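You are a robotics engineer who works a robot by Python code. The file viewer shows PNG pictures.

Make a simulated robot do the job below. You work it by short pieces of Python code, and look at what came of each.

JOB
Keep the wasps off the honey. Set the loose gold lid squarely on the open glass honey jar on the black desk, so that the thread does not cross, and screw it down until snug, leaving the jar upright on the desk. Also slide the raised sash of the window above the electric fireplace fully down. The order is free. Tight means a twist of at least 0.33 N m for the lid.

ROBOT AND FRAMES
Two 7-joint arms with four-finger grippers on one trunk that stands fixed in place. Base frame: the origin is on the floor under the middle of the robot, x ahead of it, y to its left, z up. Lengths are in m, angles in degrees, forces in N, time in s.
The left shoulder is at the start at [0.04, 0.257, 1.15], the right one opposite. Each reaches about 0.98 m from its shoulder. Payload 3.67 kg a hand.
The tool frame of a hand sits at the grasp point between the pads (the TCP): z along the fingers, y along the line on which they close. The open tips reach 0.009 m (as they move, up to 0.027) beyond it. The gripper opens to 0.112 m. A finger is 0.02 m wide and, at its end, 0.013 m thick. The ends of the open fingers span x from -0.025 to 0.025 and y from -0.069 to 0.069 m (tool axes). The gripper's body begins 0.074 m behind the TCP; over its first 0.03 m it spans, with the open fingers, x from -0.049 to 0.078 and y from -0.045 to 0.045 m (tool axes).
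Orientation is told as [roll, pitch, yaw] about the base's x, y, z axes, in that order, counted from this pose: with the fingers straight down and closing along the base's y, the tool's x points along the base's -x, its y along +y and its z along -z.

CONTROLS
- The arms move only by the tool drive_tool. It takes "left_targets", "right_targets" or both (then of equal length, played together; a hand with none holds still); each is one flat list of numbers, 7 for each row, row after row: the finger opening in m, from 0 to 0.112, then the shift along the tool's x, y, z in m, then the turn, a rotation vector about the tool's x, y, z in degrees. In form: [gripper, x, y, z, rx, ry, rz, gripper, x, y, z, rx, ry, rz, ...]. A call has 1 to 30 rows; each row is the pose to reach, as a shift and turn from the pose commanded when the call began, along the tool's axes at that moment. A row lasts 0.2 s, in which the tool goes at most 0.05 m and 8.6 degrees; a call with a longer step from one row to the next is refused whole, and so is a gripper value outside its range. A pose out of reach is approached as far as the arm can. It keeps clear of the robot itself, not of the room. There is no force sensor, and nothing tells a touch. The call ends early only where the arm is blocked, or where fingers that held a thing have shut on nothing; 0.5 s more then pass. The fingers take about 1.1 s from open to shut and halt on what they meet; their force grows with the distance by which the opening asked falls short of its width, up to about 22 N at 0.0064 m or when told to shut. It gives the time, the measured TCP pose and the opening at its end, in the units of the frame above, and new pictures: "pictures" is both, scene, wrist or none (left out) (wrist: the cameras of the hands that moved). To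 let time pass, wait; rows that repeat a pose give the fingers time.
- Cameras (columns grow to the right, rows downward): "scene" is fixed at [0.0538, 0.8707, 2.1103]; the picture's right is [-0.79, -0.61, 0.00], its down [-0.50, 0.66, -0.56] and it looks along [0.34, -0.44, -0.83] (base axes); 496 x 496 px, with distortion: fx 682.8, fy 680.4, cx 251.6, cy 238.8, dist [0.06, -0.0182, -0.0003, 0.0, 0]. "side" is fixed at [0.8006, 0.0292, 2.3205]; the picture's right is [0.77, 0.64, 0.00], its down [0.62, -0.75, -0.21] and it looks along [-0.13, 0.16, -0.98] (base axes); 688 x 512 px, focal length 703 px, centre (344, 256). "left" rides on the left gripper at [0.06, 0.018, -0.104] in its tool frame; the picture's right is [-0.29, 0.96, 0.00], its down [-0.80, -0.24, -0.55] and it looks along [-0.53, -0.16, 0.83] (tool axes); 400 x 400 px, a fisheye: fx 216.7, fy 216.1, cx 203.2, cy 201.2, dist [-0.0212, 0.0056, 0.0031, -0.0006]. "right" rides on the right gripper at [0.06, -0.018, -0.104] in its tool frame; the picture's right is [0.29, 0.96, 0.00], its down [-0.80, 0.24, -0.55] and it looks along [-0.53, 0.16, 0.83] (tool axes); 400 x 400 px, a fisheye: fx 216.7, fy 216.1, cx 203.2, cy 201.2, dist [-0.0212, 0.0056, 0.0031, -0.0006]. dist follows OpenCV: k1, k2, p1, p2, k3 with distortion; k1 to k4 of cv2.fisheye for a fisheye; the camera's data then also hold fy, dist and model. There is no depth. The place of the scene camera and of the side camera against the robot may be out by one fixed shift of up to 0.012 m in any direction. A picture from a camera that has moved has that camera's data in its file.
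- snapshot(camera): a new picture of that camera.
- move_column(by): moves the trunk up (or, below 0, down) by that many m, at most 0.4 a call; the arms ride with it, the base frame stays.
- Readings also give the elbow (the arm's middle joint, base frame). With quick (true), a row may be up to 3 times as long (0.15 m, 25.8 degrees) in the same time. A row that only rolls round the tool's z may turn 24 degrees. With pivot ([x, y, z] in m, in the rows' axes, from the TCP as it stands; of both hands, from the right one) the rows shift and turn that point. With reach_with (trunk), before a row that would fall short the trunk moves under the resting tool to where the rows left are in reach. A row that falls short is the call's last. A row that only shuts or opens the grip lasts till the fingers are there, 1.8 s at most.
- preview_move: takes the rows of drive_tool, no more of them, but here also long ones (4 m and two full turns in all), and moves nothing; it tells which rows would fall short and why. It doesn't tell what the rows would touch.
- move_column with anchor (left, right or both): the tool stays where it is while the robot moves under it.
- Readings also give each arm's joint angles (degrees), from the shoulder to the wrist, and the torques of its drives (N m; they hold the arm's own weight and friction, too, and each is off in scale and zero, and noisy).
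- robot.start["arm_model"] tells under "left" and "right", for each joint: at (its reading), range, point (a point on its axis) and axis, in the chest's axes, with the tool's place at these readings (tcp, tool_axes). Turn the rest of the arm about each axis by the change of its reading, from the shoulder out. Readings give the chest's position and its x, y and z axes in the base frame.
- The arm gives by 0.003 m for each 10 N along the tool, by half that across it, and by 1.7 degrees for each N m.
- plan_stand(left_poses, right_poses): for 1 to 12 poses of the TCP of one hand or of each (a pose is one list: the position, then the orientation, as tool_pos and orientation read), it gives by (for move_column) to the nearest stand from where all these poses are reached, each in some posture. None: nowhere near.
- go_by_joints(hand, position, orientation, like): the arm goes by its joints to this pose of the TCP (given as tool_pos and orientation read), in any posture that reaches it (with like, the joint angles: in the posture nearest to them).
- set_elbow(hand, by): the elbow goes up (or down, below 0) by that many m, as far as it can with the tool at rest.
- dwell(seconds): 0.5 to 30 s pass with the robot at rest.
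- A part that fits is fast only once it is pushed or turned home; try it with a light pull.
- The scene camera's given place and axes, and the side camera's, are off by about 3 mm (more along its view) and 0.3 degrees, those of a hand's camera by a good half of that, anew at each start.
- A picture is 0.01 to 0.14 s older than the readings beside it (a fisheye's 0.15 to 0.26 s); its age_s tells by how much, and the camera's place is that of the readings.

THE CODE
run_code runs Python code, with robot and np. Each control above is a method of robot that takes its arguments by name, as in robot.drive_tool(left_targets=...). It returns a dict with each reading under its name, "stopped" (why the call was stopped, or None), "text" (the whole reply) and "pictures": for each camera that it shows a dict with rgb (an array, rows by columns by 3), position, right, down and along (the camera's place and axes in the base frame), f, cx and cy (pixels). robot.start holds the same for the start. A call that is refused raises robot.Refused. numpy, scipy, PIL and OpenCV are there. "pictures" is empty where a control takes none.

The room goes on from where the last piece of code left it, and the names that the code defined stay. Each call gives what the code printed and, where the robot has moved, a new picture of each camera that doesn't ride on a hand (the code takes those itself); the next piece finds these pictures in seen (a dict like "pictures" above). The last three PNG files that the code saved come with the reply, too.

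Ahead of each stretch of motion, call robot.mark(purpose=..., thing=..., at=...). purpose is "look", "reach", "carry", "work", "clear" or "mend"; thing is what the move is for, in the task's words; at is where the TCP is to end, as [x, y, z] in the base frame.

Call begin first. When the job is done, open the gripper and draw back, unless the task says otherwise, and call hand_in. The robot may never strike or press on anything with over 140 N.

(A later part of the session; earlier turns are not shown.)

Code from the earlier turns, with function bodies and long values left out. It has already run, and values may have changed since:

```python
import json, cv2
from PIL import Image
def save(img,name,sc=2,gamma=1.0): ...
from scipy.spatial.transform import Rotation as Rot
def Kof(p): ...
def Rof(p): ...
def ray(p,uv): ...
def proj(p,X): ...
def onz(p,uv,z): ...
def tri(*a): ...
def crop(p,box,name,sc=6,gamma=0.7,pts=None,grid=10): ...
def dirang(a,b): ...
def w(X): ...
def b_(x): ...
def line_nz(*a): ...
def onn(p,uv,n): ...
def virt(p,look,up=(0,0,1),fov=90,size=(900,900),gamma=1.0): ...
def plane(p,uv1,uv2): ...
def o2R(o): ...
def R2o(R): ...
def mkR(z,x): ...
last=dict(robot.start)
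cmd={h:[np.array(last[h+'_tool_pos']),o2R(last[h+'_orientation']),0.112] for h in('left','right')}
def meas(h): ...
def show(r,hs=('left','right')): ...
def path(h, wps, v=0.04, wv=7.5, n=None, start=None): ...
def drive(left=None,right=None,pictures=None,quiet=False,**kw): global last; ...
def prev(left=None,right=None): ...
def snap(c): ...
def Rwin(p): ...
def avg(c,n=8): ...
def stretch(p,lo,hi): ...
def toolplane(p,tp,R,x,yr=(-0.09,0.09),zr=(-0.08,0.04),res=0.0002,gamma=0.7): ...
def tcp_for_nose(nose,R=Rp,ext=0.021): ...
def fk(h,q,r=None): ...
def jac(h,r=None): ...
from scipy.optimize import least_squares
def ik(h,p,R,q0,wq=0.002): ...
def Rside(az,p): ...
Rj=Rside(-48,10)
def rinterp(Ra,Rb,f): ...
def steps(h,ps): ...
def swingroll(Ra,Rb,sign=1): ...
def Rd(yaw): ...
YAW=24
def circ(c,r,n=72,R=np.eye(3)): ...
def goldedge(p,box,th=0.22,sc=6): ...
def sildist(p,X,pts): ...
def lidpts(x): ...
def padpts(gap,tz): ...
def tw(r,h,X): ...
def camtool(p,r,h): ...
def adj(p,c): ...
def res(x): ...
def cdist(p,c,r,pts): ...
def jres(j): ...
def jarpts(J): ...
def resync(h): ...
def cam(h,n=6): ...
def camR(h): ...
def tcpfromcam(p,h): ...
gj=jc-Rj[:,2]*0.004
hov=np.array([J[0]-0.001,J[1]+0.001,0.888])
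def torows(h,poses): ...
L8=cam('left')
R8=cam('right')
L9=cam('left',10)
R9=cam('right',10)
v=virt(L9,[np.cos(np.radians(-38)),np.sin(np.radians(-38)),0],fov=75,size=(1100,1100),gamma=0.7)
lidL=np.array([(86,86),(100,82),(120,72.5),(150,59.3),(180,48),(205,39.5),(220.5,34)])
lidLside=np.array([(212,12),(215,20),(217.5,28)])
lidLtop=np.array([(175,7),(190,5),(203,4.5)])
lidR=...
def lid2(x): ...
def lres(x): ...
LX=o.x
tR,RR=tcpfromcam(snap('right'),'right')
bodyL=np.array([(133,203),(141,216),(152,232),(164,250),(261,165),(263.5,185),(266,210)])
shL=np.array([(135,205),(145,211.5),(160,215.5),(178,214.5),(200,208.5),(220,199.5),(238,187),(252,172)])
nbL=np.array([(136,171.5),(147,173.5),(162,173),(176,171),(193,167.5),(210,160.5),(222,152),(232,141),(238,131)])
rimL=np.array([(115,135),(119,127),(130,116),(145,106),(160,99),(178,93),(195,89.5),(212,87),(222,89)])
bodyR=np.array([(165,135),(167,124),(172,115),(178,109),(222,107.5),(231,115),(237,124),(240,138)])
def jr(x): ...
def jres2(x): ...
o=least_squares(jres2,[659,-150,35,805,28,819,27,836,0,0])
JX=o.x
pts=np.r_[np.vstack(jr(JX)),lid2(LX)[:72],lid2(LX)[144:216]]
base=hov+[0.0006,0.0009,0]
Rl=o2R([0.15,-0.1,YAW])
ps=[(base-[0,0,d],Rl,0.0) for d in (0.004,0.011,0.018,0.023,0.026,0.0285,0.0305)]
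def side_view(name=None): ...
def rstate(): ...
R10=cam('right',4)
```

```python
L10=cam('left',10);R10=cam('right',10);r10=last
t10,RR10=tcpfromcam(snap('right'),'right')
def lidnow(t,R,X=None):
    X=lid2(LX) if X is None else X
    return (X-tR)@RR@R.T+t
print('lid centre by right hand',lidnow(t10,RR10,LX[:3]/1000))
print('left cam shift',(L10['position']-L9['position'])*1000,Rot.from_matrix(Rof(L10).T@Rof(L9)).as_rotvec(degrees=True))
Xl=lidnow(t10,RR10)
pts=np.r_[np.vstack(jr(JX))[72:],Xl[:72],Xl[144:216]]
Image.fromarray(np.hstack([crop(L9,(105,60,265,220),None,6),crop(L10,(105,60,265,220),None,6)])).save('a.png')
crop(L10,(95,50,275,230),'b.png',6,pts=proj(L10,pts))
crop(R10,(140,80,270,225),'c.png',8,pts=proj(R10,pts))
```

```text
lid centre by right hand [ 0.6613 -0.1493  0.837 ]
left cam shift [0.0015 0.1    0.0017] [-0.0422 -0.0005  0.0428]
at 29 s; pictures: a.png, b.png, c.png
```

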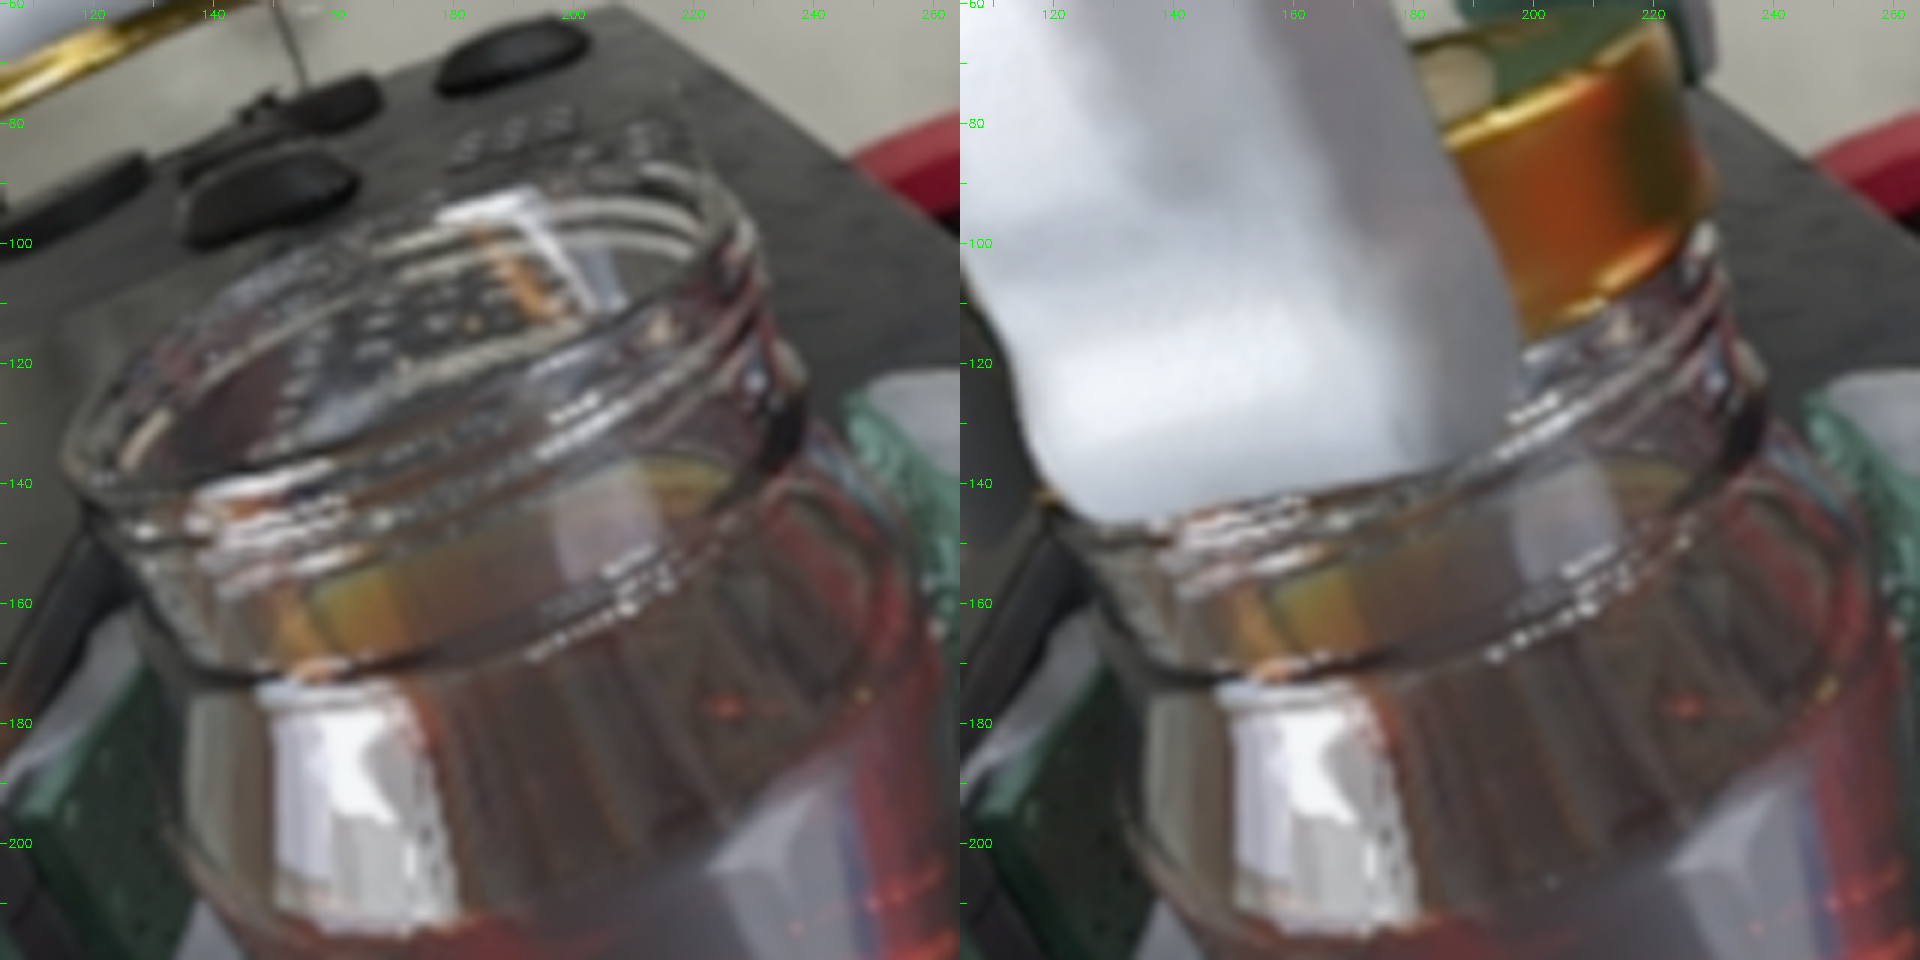

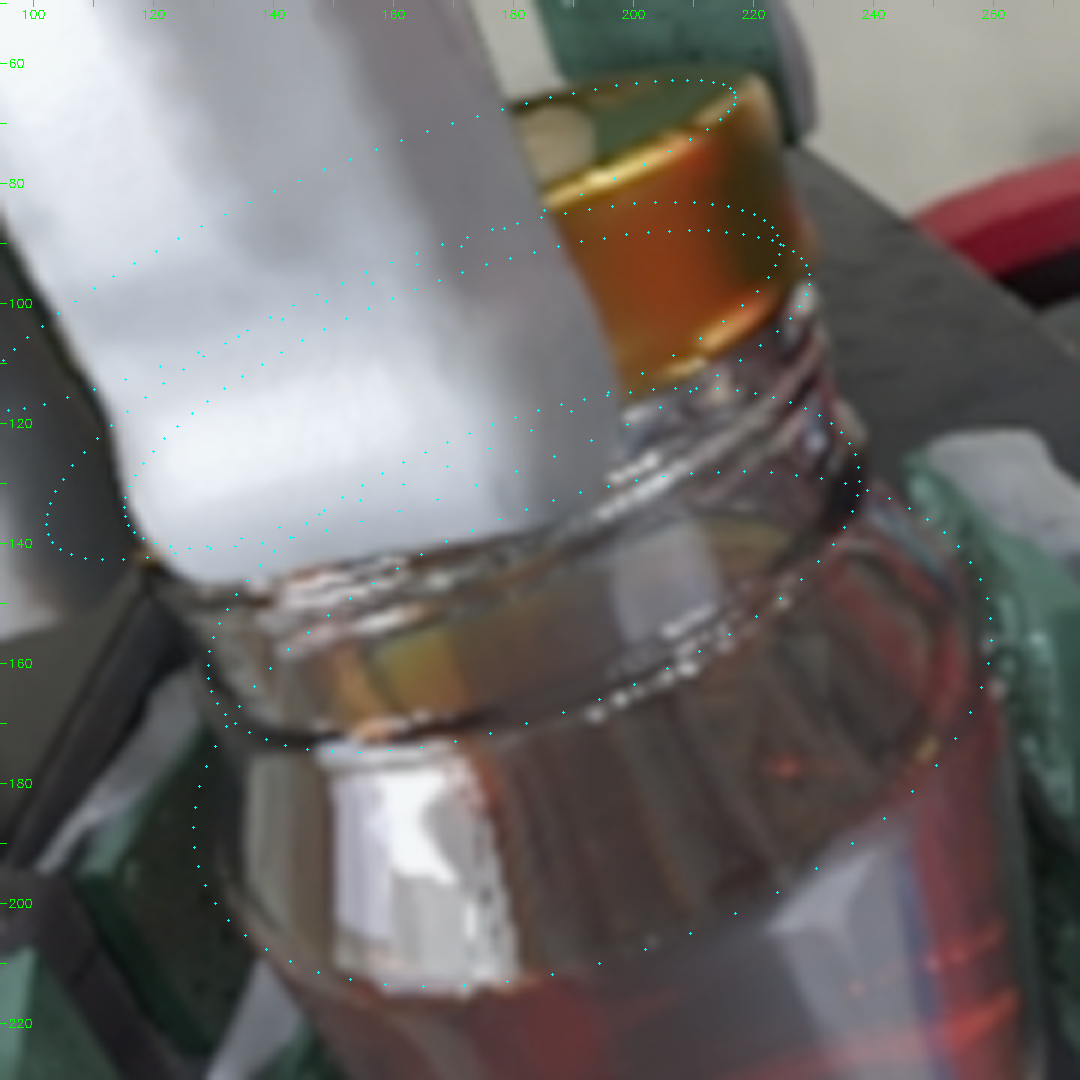

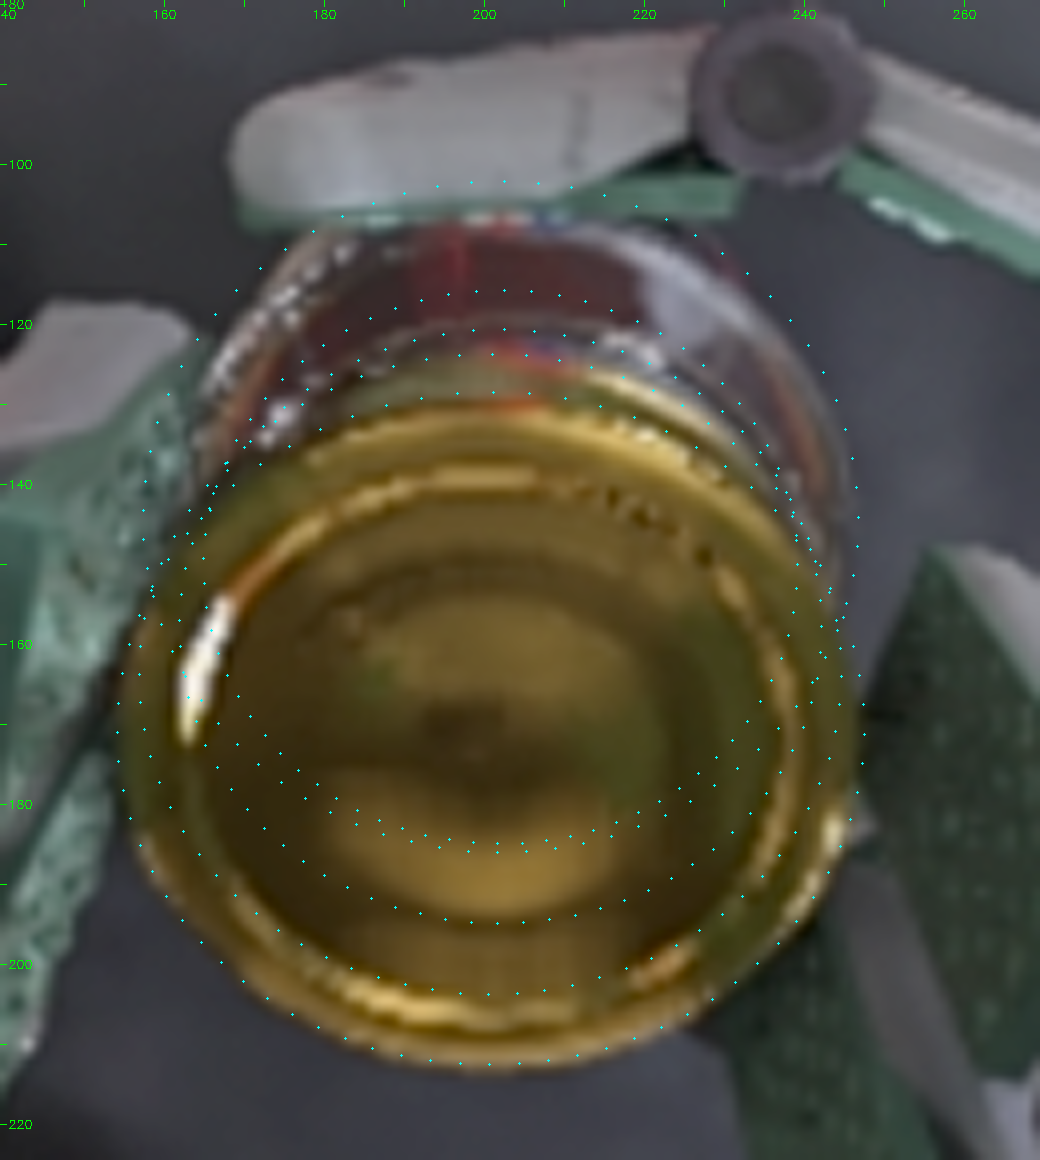

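```python
def topview(p,z,c=(0.658,-0.151),half=0.045,res=0.0001,az=41):
    a=np.radians(az);e1=np.array([np.cos(a),np.sin(a),0]);e2=np.array([-np.sin(a),np.cos(a),0])
    g=np.arange(-half,half,res);U,V=np.meshgrid(g,g)
    X=np.array([c[0],c[1],z])+U[...,None]*e2+V[...,None]*e1
    uv=proj(p,X.reshape(-1,3)).reshape(*U.shape,2).astype(np.float32)
    im=cv2.remap(p['rgb'],uv[...,0],uv[...,1],cv2.INTER_CUBIC);im=(np.clip(im/200.,0,1)**0.7*255).astype(np.uint8);return im
def rings(im,rs):
    im=im.copy();c=im.shape[0]//2
    for r_ in rs:
        for a in np.radians(np.arange(0,360,6)): cv2.circle(im,(int(round(c+r_*10*np.cos(a))),int(round(c+r_*10*np.sin(a)))),1,(0,255,255),-1)
    return im
Image.fromarray(np.vstack([np.hstack([rings(topview(R9,0.804),[35.3])[:560],rings(topview(R10,0.804),[35.3])[:560]]),np.hstack([rings(topview(R9,0.874),[29]),rings(topview(R10,0.849),[29])])[100:800]])).save('a.png')
```

```text
at 29 s; pictures: a.png
```

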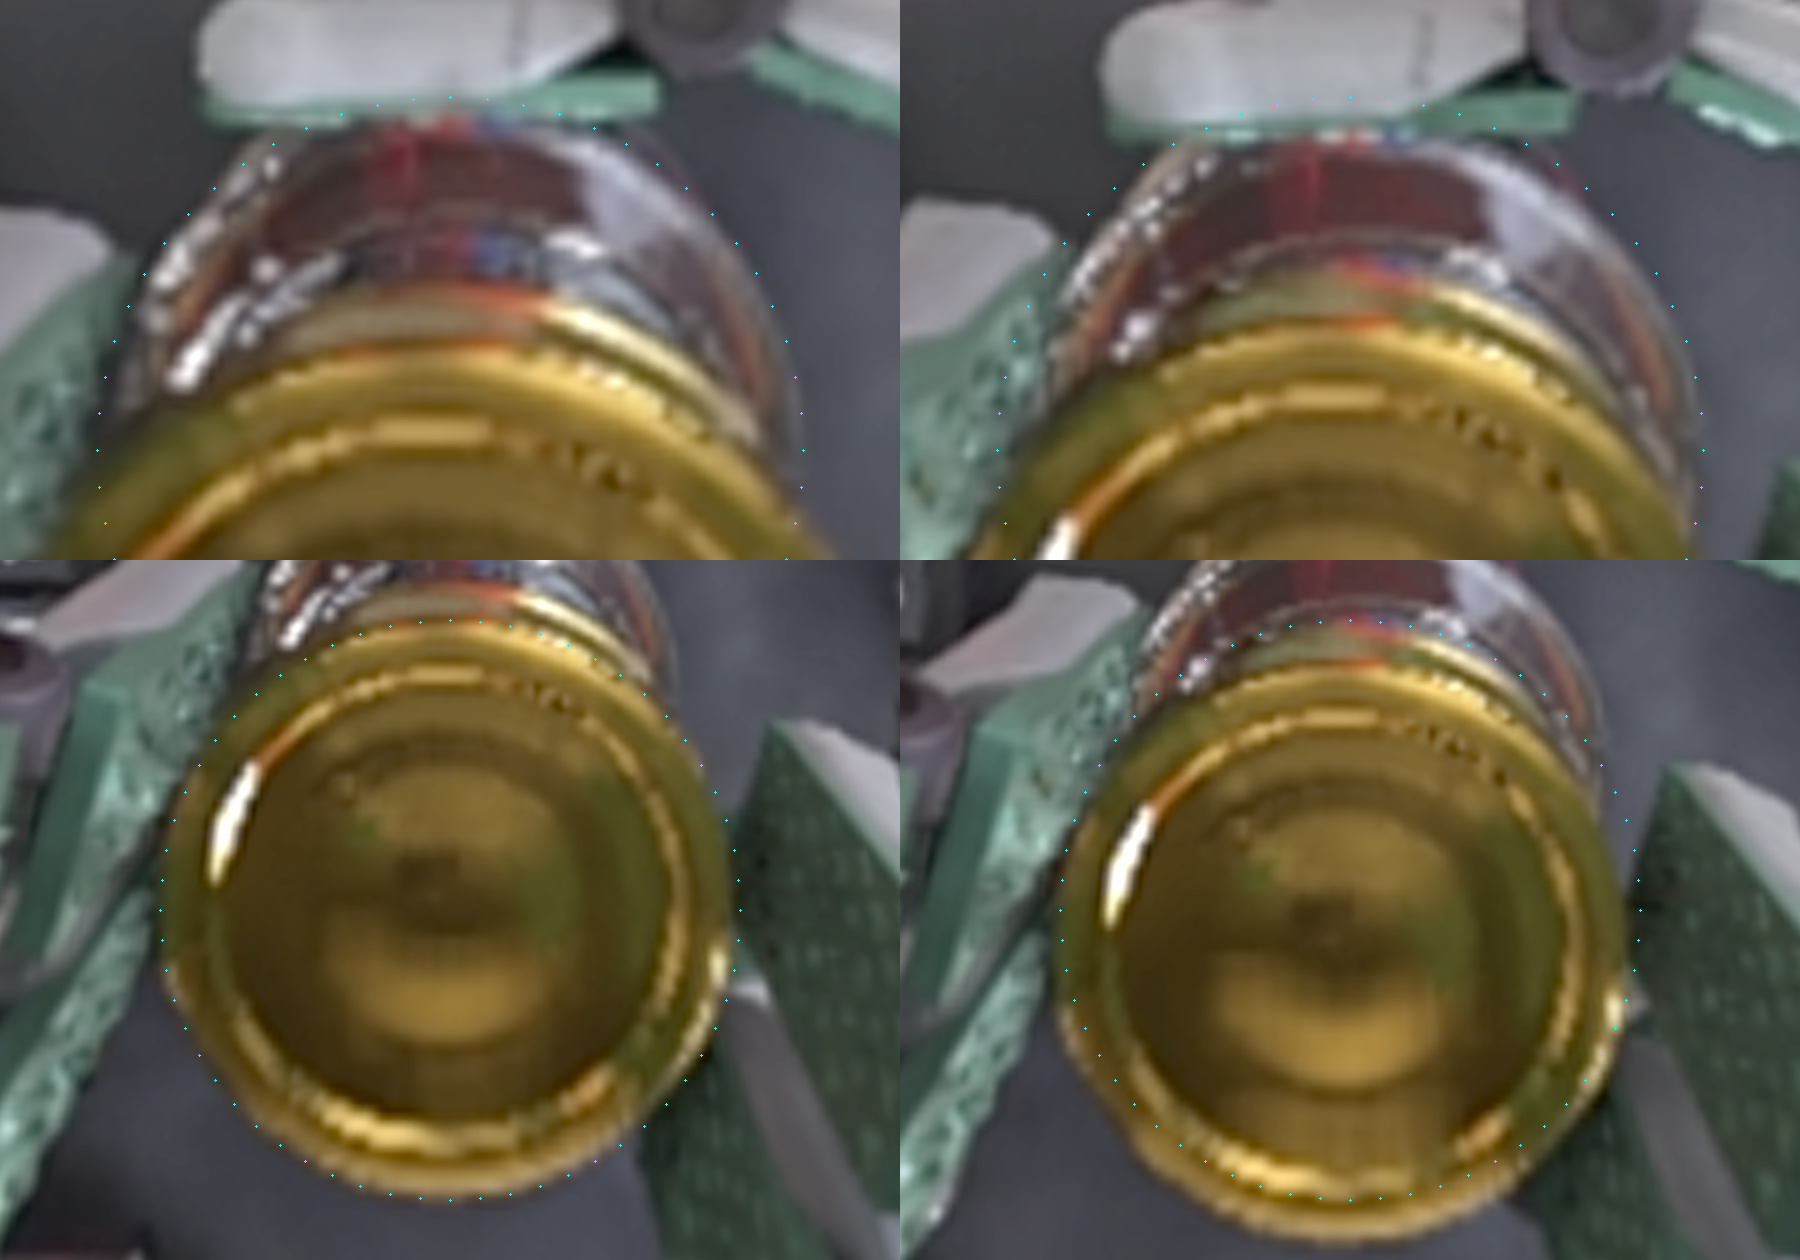

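```python
def ticks(im):
    im=im.copy()
    for x in range(0,im.shape[1],50): cv2.line(im,(x,0),(x,8),(0,255,0),1)
    cv2.line(im,(450,0),(450,40),(0,255,0),1)
    return im
R10=cam('right',20)
a=ticks(topview(R10,0.819)[100:560]);b2=ticks(topview(R9,0.819)[100:560]);c2=ticks(topview(R8,0.804)[0:460]);d2=ticks(topview(R10,0.837)[150:610])
Image.fromarray(np.vstack([np.hstack([a,b2]),np.hstack([d2,c2])])).save('a.png')
for p in (R8,R9,R10): d=p['position']-[0.658,-0.151,0];print(np.degrees(np.arctan2(-d[1],-d[0])))
v=virt(L8,[np.cos(np.radians(-38)),np.sin(np.radians(-38)),0],fov=100,size=(1200,1800),gamma=0.6);Image.fromarray(v['rgb'][850:1700,300:900]).resize((900,1275)).save('b.png');print(v['f'])
```

```text
39.35232801400349
39.29242677786537
40.29092501993848
503.459778706368
at 29 s; pictures: a.png, b.png
```

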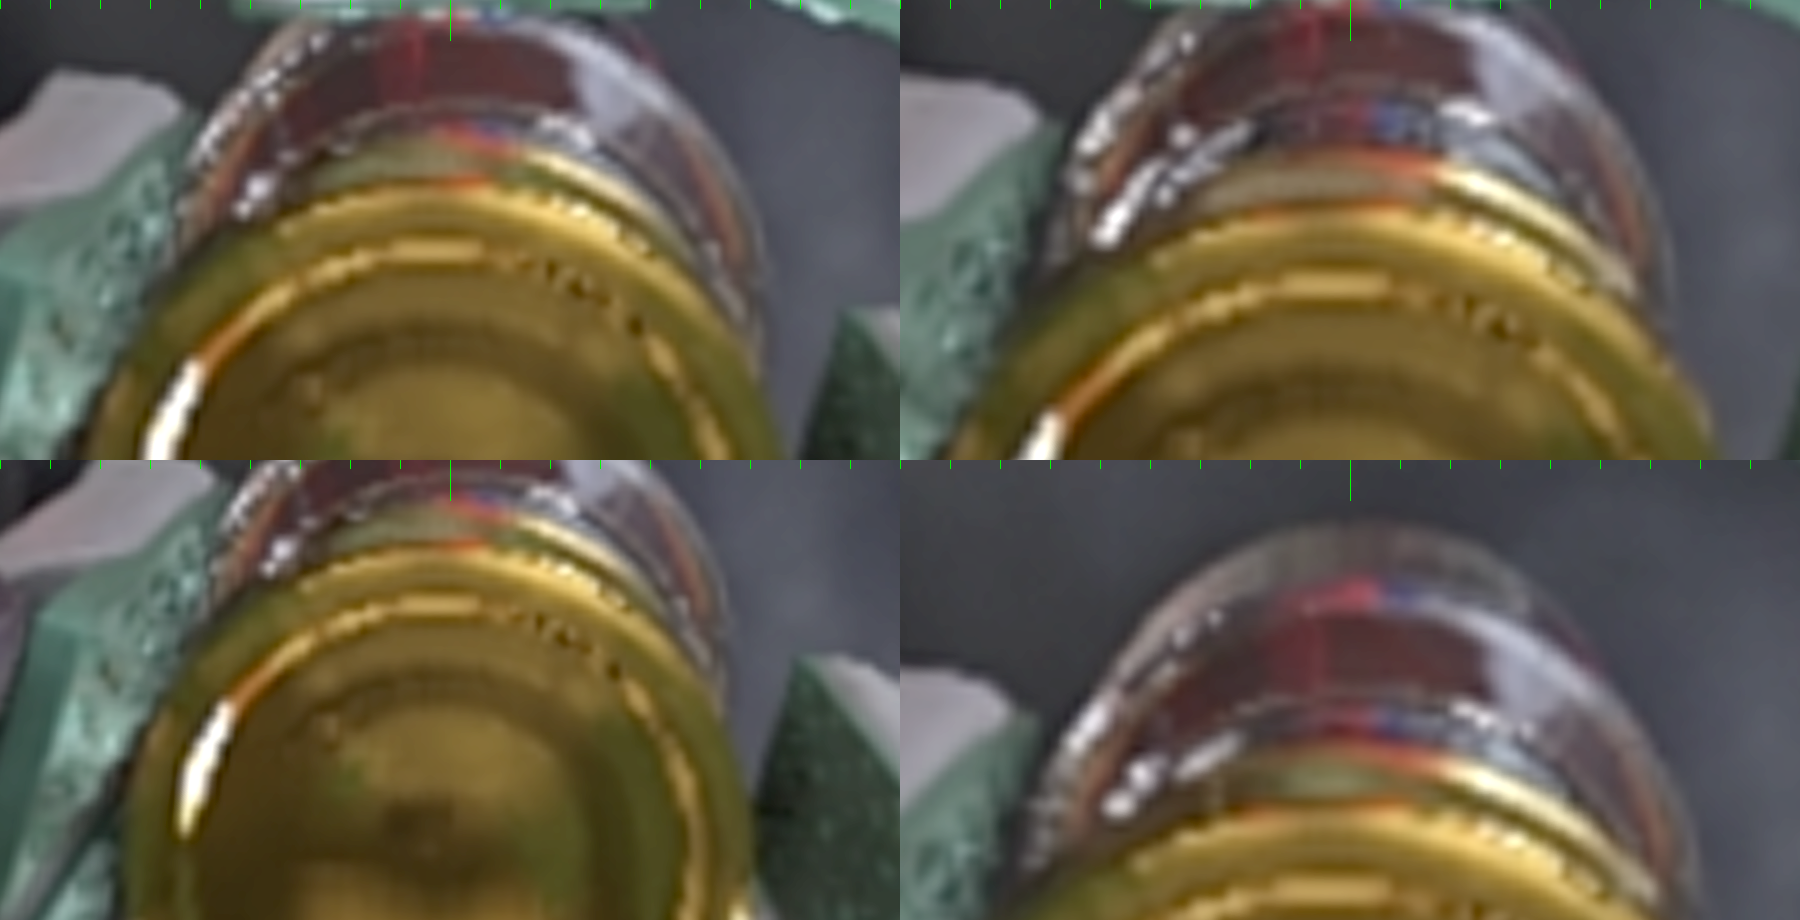

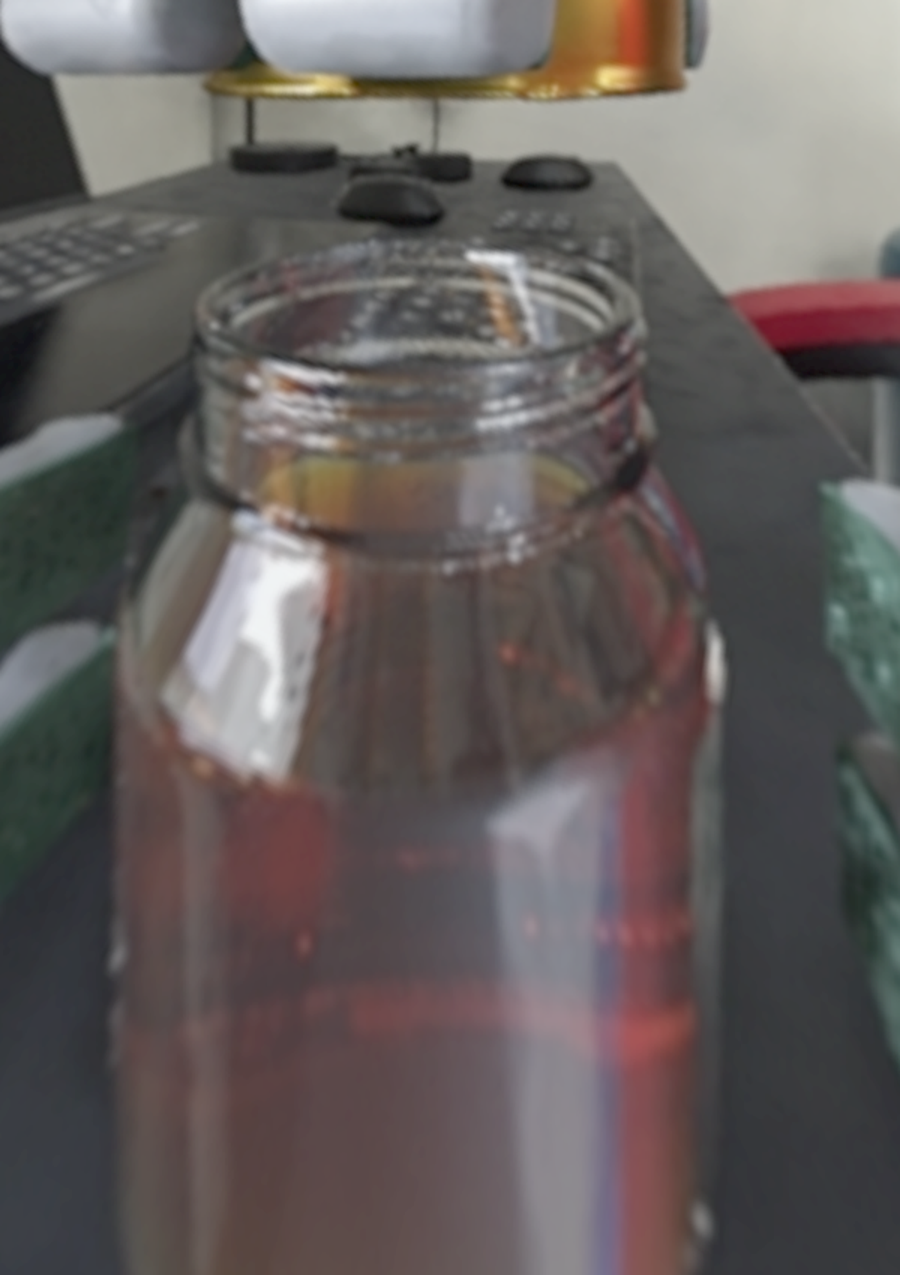

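```python
c0=cmd['right'][0].copy();sh=np.array([-0.0027,0.0004,0])
ps=[(c0+sh*f+[0,0,dz],Rl,0.0) for f,dz in ((0,0.004),(0.4,0.007),(1,0.0075),(1,0.006),(1,0.004),(1,0.002),(1,0.0))]
robot.mark(purpose='mend',thing='gold lid caught on the rim of the honey jar, centred anew',at=list(map(float,c0+sh)))
r=drive(right=ps)
rstate();L11,im11=side_view('a.png');R11=cam('right',8)
Image.fromarray(np.hstack([ticks(topview(R11,0.819)[100:560]),ticks(topview(R11,0.837)[150:610])])).save('b.png')
```

```text
t 30.9 stopped None chest [0.0055, -0.0015, 1.1483]
right [0.6568, -0.1507, 0.8584] w [ 0.3628 -0.5678  0.8584] [-0.3, 0.1, 24.1] gap 0.0578 err mm [ 0.5 -3.   0.9]
   q [79.7, 31.7, -83.6, 78.1, -99.2, 89.2, -158.0] tau [26.76, 0.67, 12.86, 1.42, 0.08, 0.22, 0.22] elbow [0.3529, -0.4149, 1.0935]
R cam-cmd mm [ 1.2 -1.3  2.6] z 0.8601 rot err [-0.45  0.01  0.2 ] | L [ 0.6 -0.4 -0.3] [ 0.22  0.15 -0.03] [19.29, -2.62, 15.31, 14.33, -0.1, 1.72, 0.0]
at 31 s; pictures: scene, side, a.png, b.png
```

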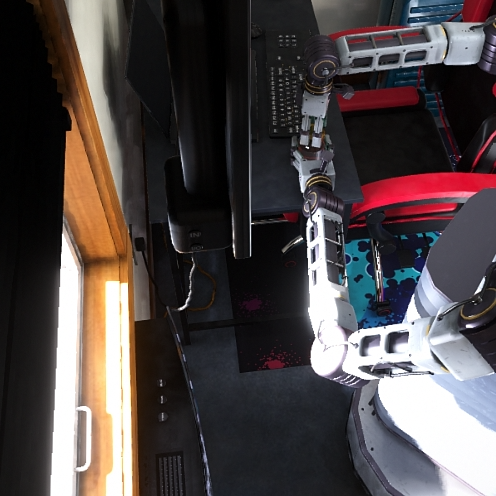

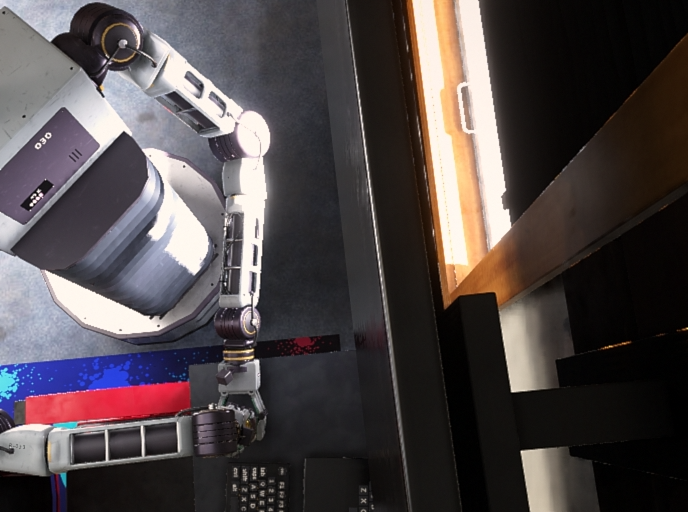

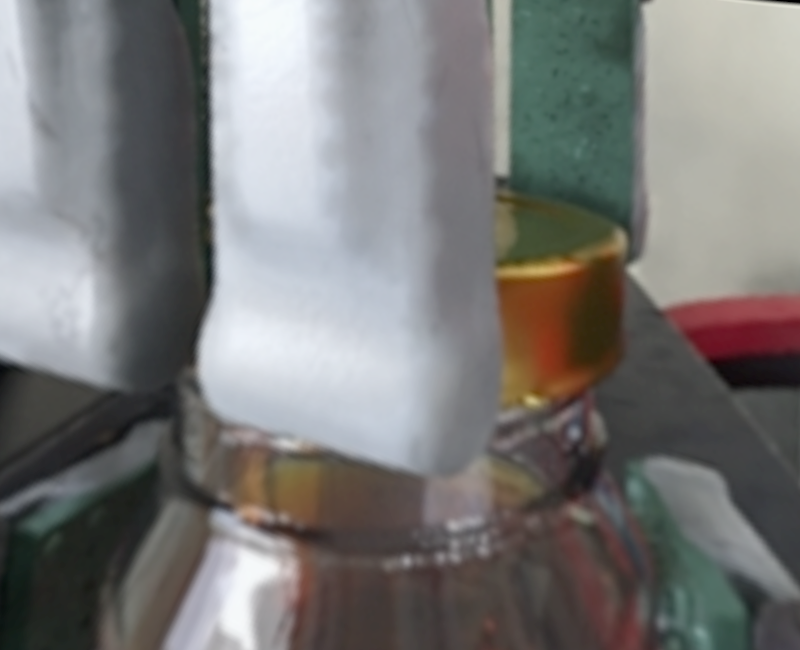

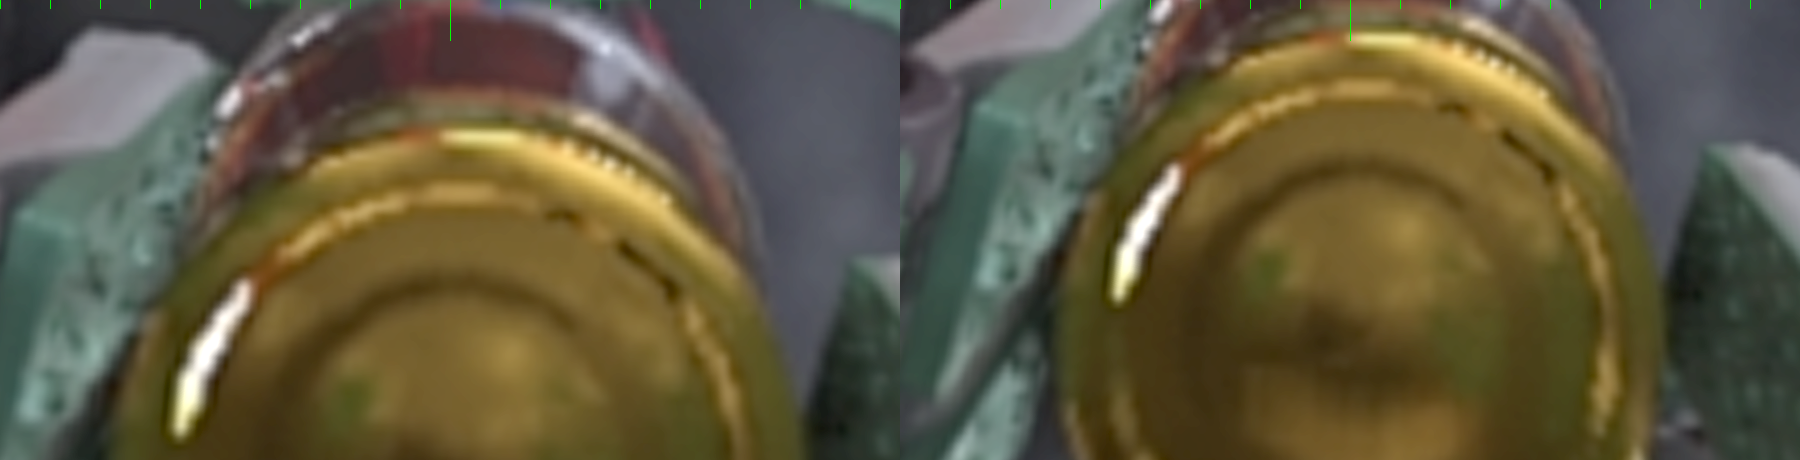

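```python
L11=cam('left',12);R11=cam('right',12);r11=last
Image.fromarray(np.hstack([crop(R10,(140,105,265,225),None,7),crop(R11,(140,105,265,225),None,7)])).save('a.png')
Image.fromarray(np.hstack([crop(L10,(95,50,255,190),None,6),crop(L11,(95,50,255,190),None,6)])).save('b.png')
C11=avg('scene',8);S11=avg('side',8)
Image.fromarray(np.hstack([crop(C11,(280,100,350,170),None,12),crop(S11,(205,395,275,465),None,12)])).save('c.png')
```

```text
at 31 s; pictures: a.png, b.png, c.png
```

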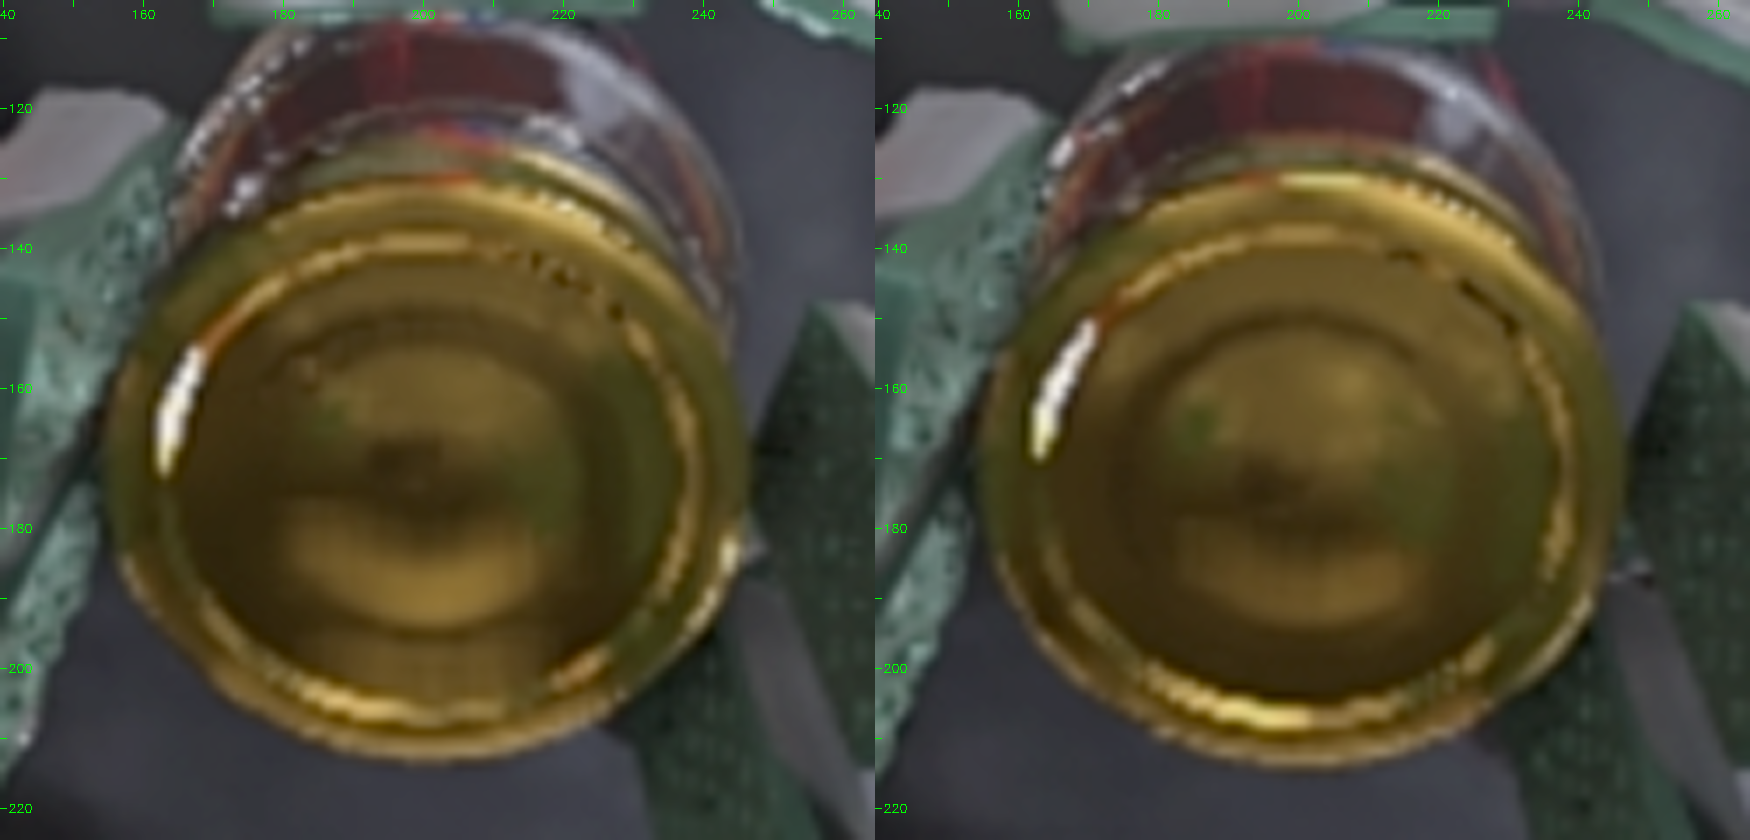

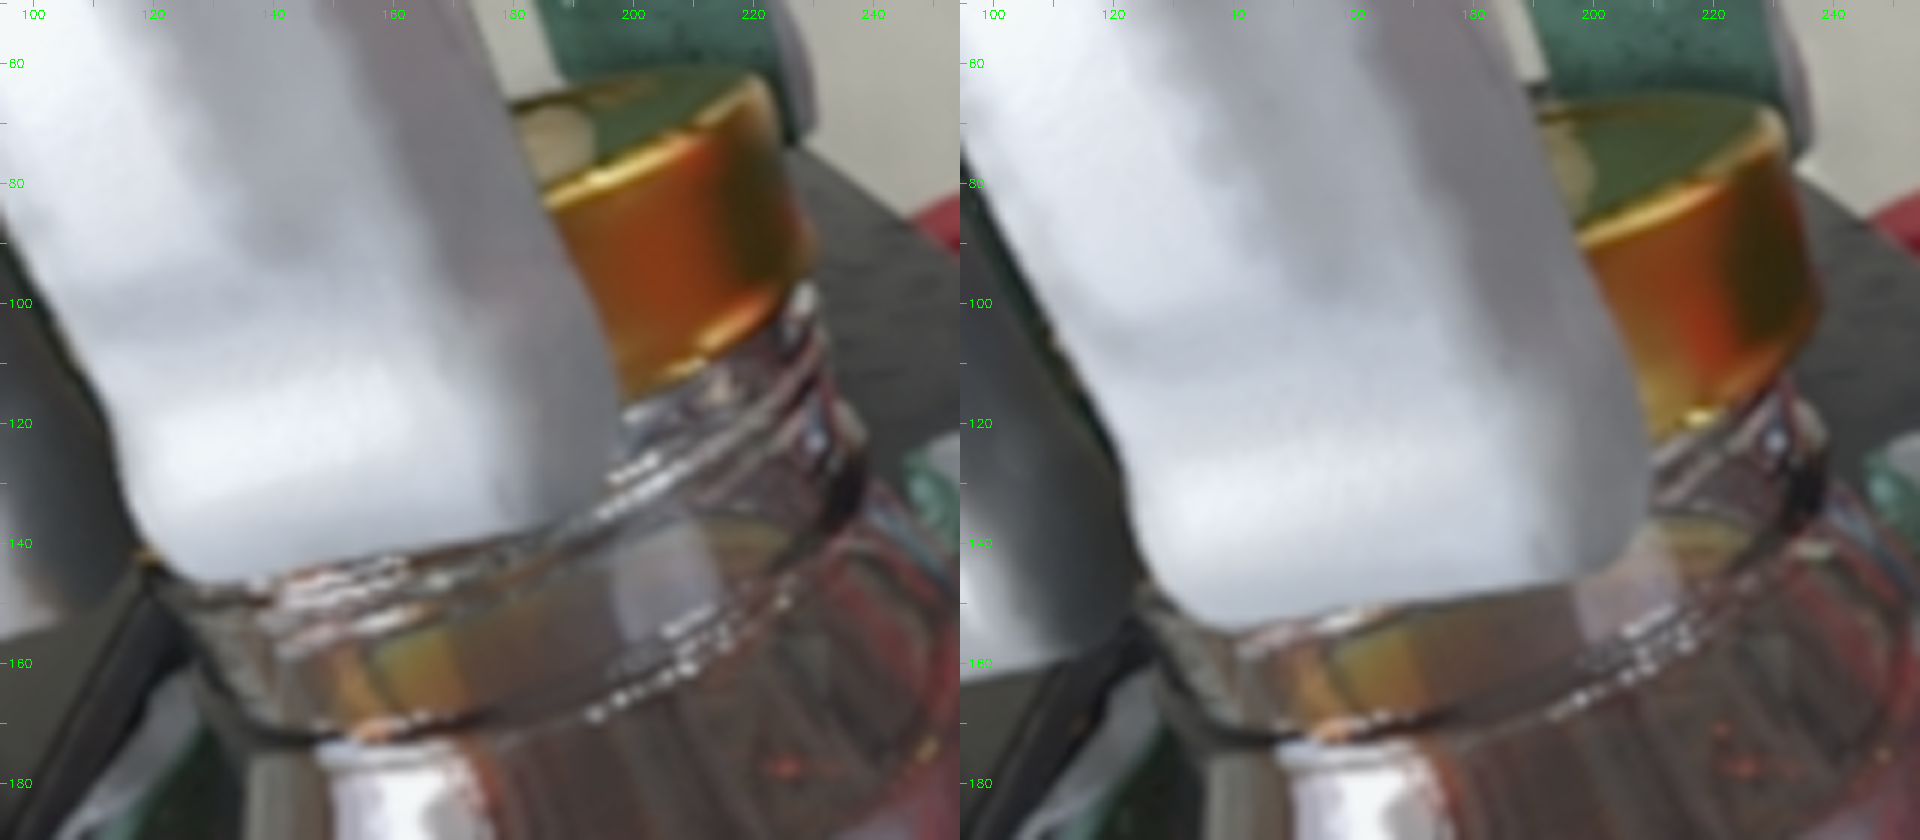

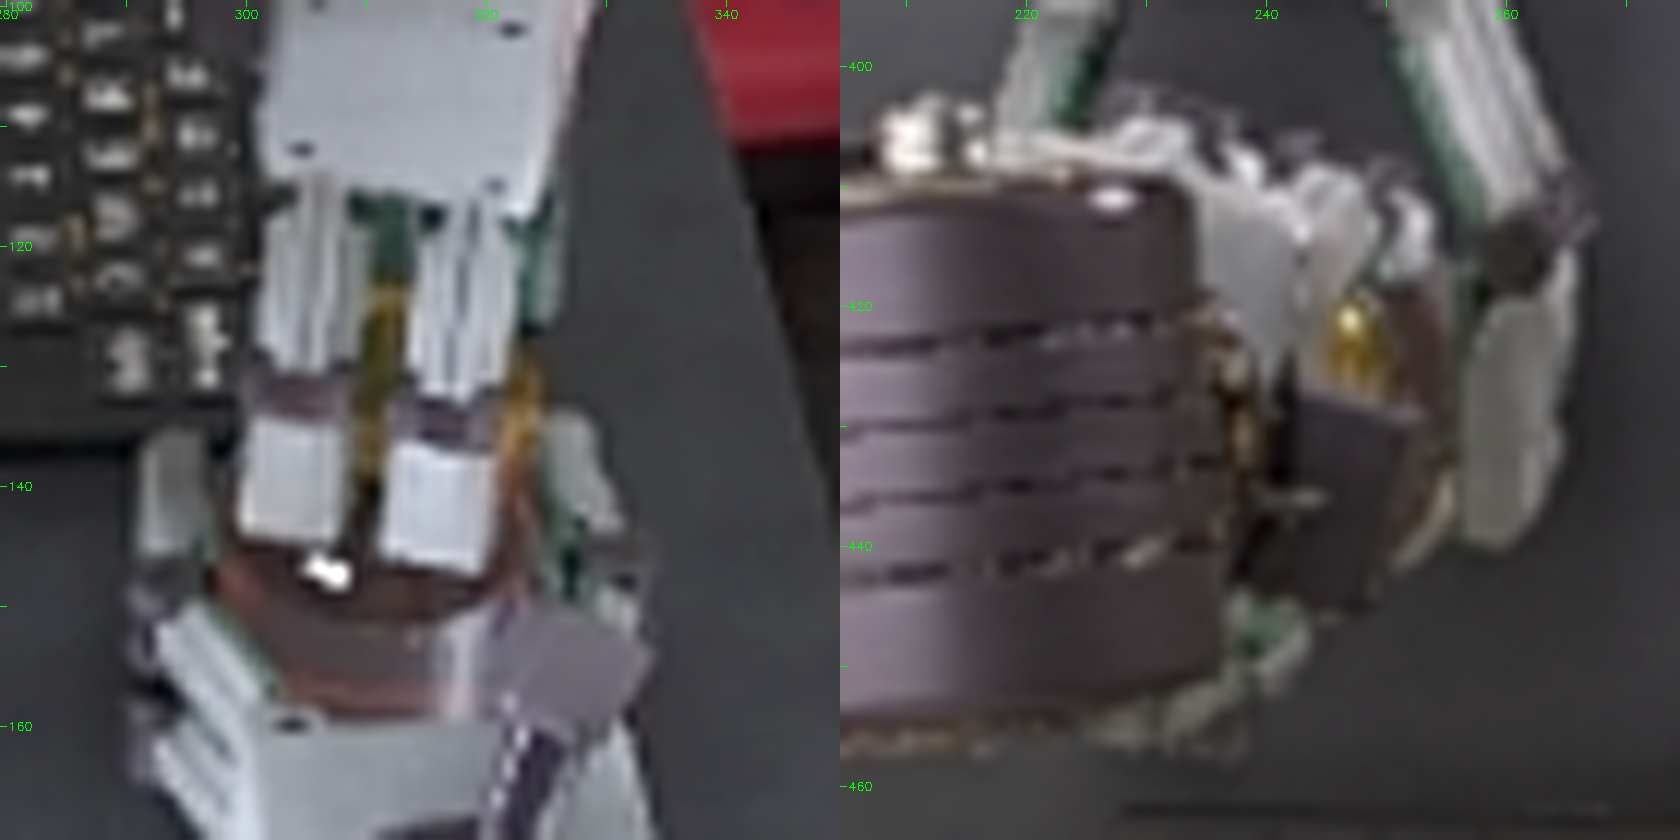

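```python
c0=cmd['right'][0].copy();sh=np.array([0.0007,0.0013,0])
ps=[(c0+sh*f+[0,0,dz],Rl,0.0) for f,dz in ((0.6,0.0),(1,0.0),(1,-0.001),(1,-0.002))]
robot.mark(purpose='mend',thing='gold lid tipped on the rim of the honey jar, centred on the neck',at=list(map(float,ps[-1][0])))
r=drive(right=ps)
rstate();L12,im12=side_view();R12=cam('right',8)
Image.fromarray(np.hstack([im11,im12])).save('a.png')
Image.fromarray(np.hstack([crop(R11,(140,105,265,225),None,7),crop(R12,(140,105,265,225),None,7)])).save('b.png')
```

```text
t 32.0 stopped None chest [0.0054, -0.0015, 1.1484]
right [0.6584, -0.1478, 0.8573] w [ 0.366  -0.5669  0.8573] [-0.4, 0.1, 24.1] gap 0.0578 err mm [ 1.4 -1.4  1.8]
   q [79.6, 31.3, -83.7, 77.7, -99.3, 89.1, -158.0] tau [26.75, 0.1, 12.49, 0.56, 0.35, 0.12, 0.17] elbow [0.3503, -0.4123, 1.0975]
R cam-cmd mm [ 1.4 -1.6  2.6] z 0.8581 rot err [-0.46  0.13  0.11] | L [-0.7 -0.3 -0.4] [ 0.26  0.28 -0.03] [19.63, -3.05, 14.39, 14.65, -0.08, 1.67, -0.03]
at 32 s; pictures: scene, side, a.png, b.png
```

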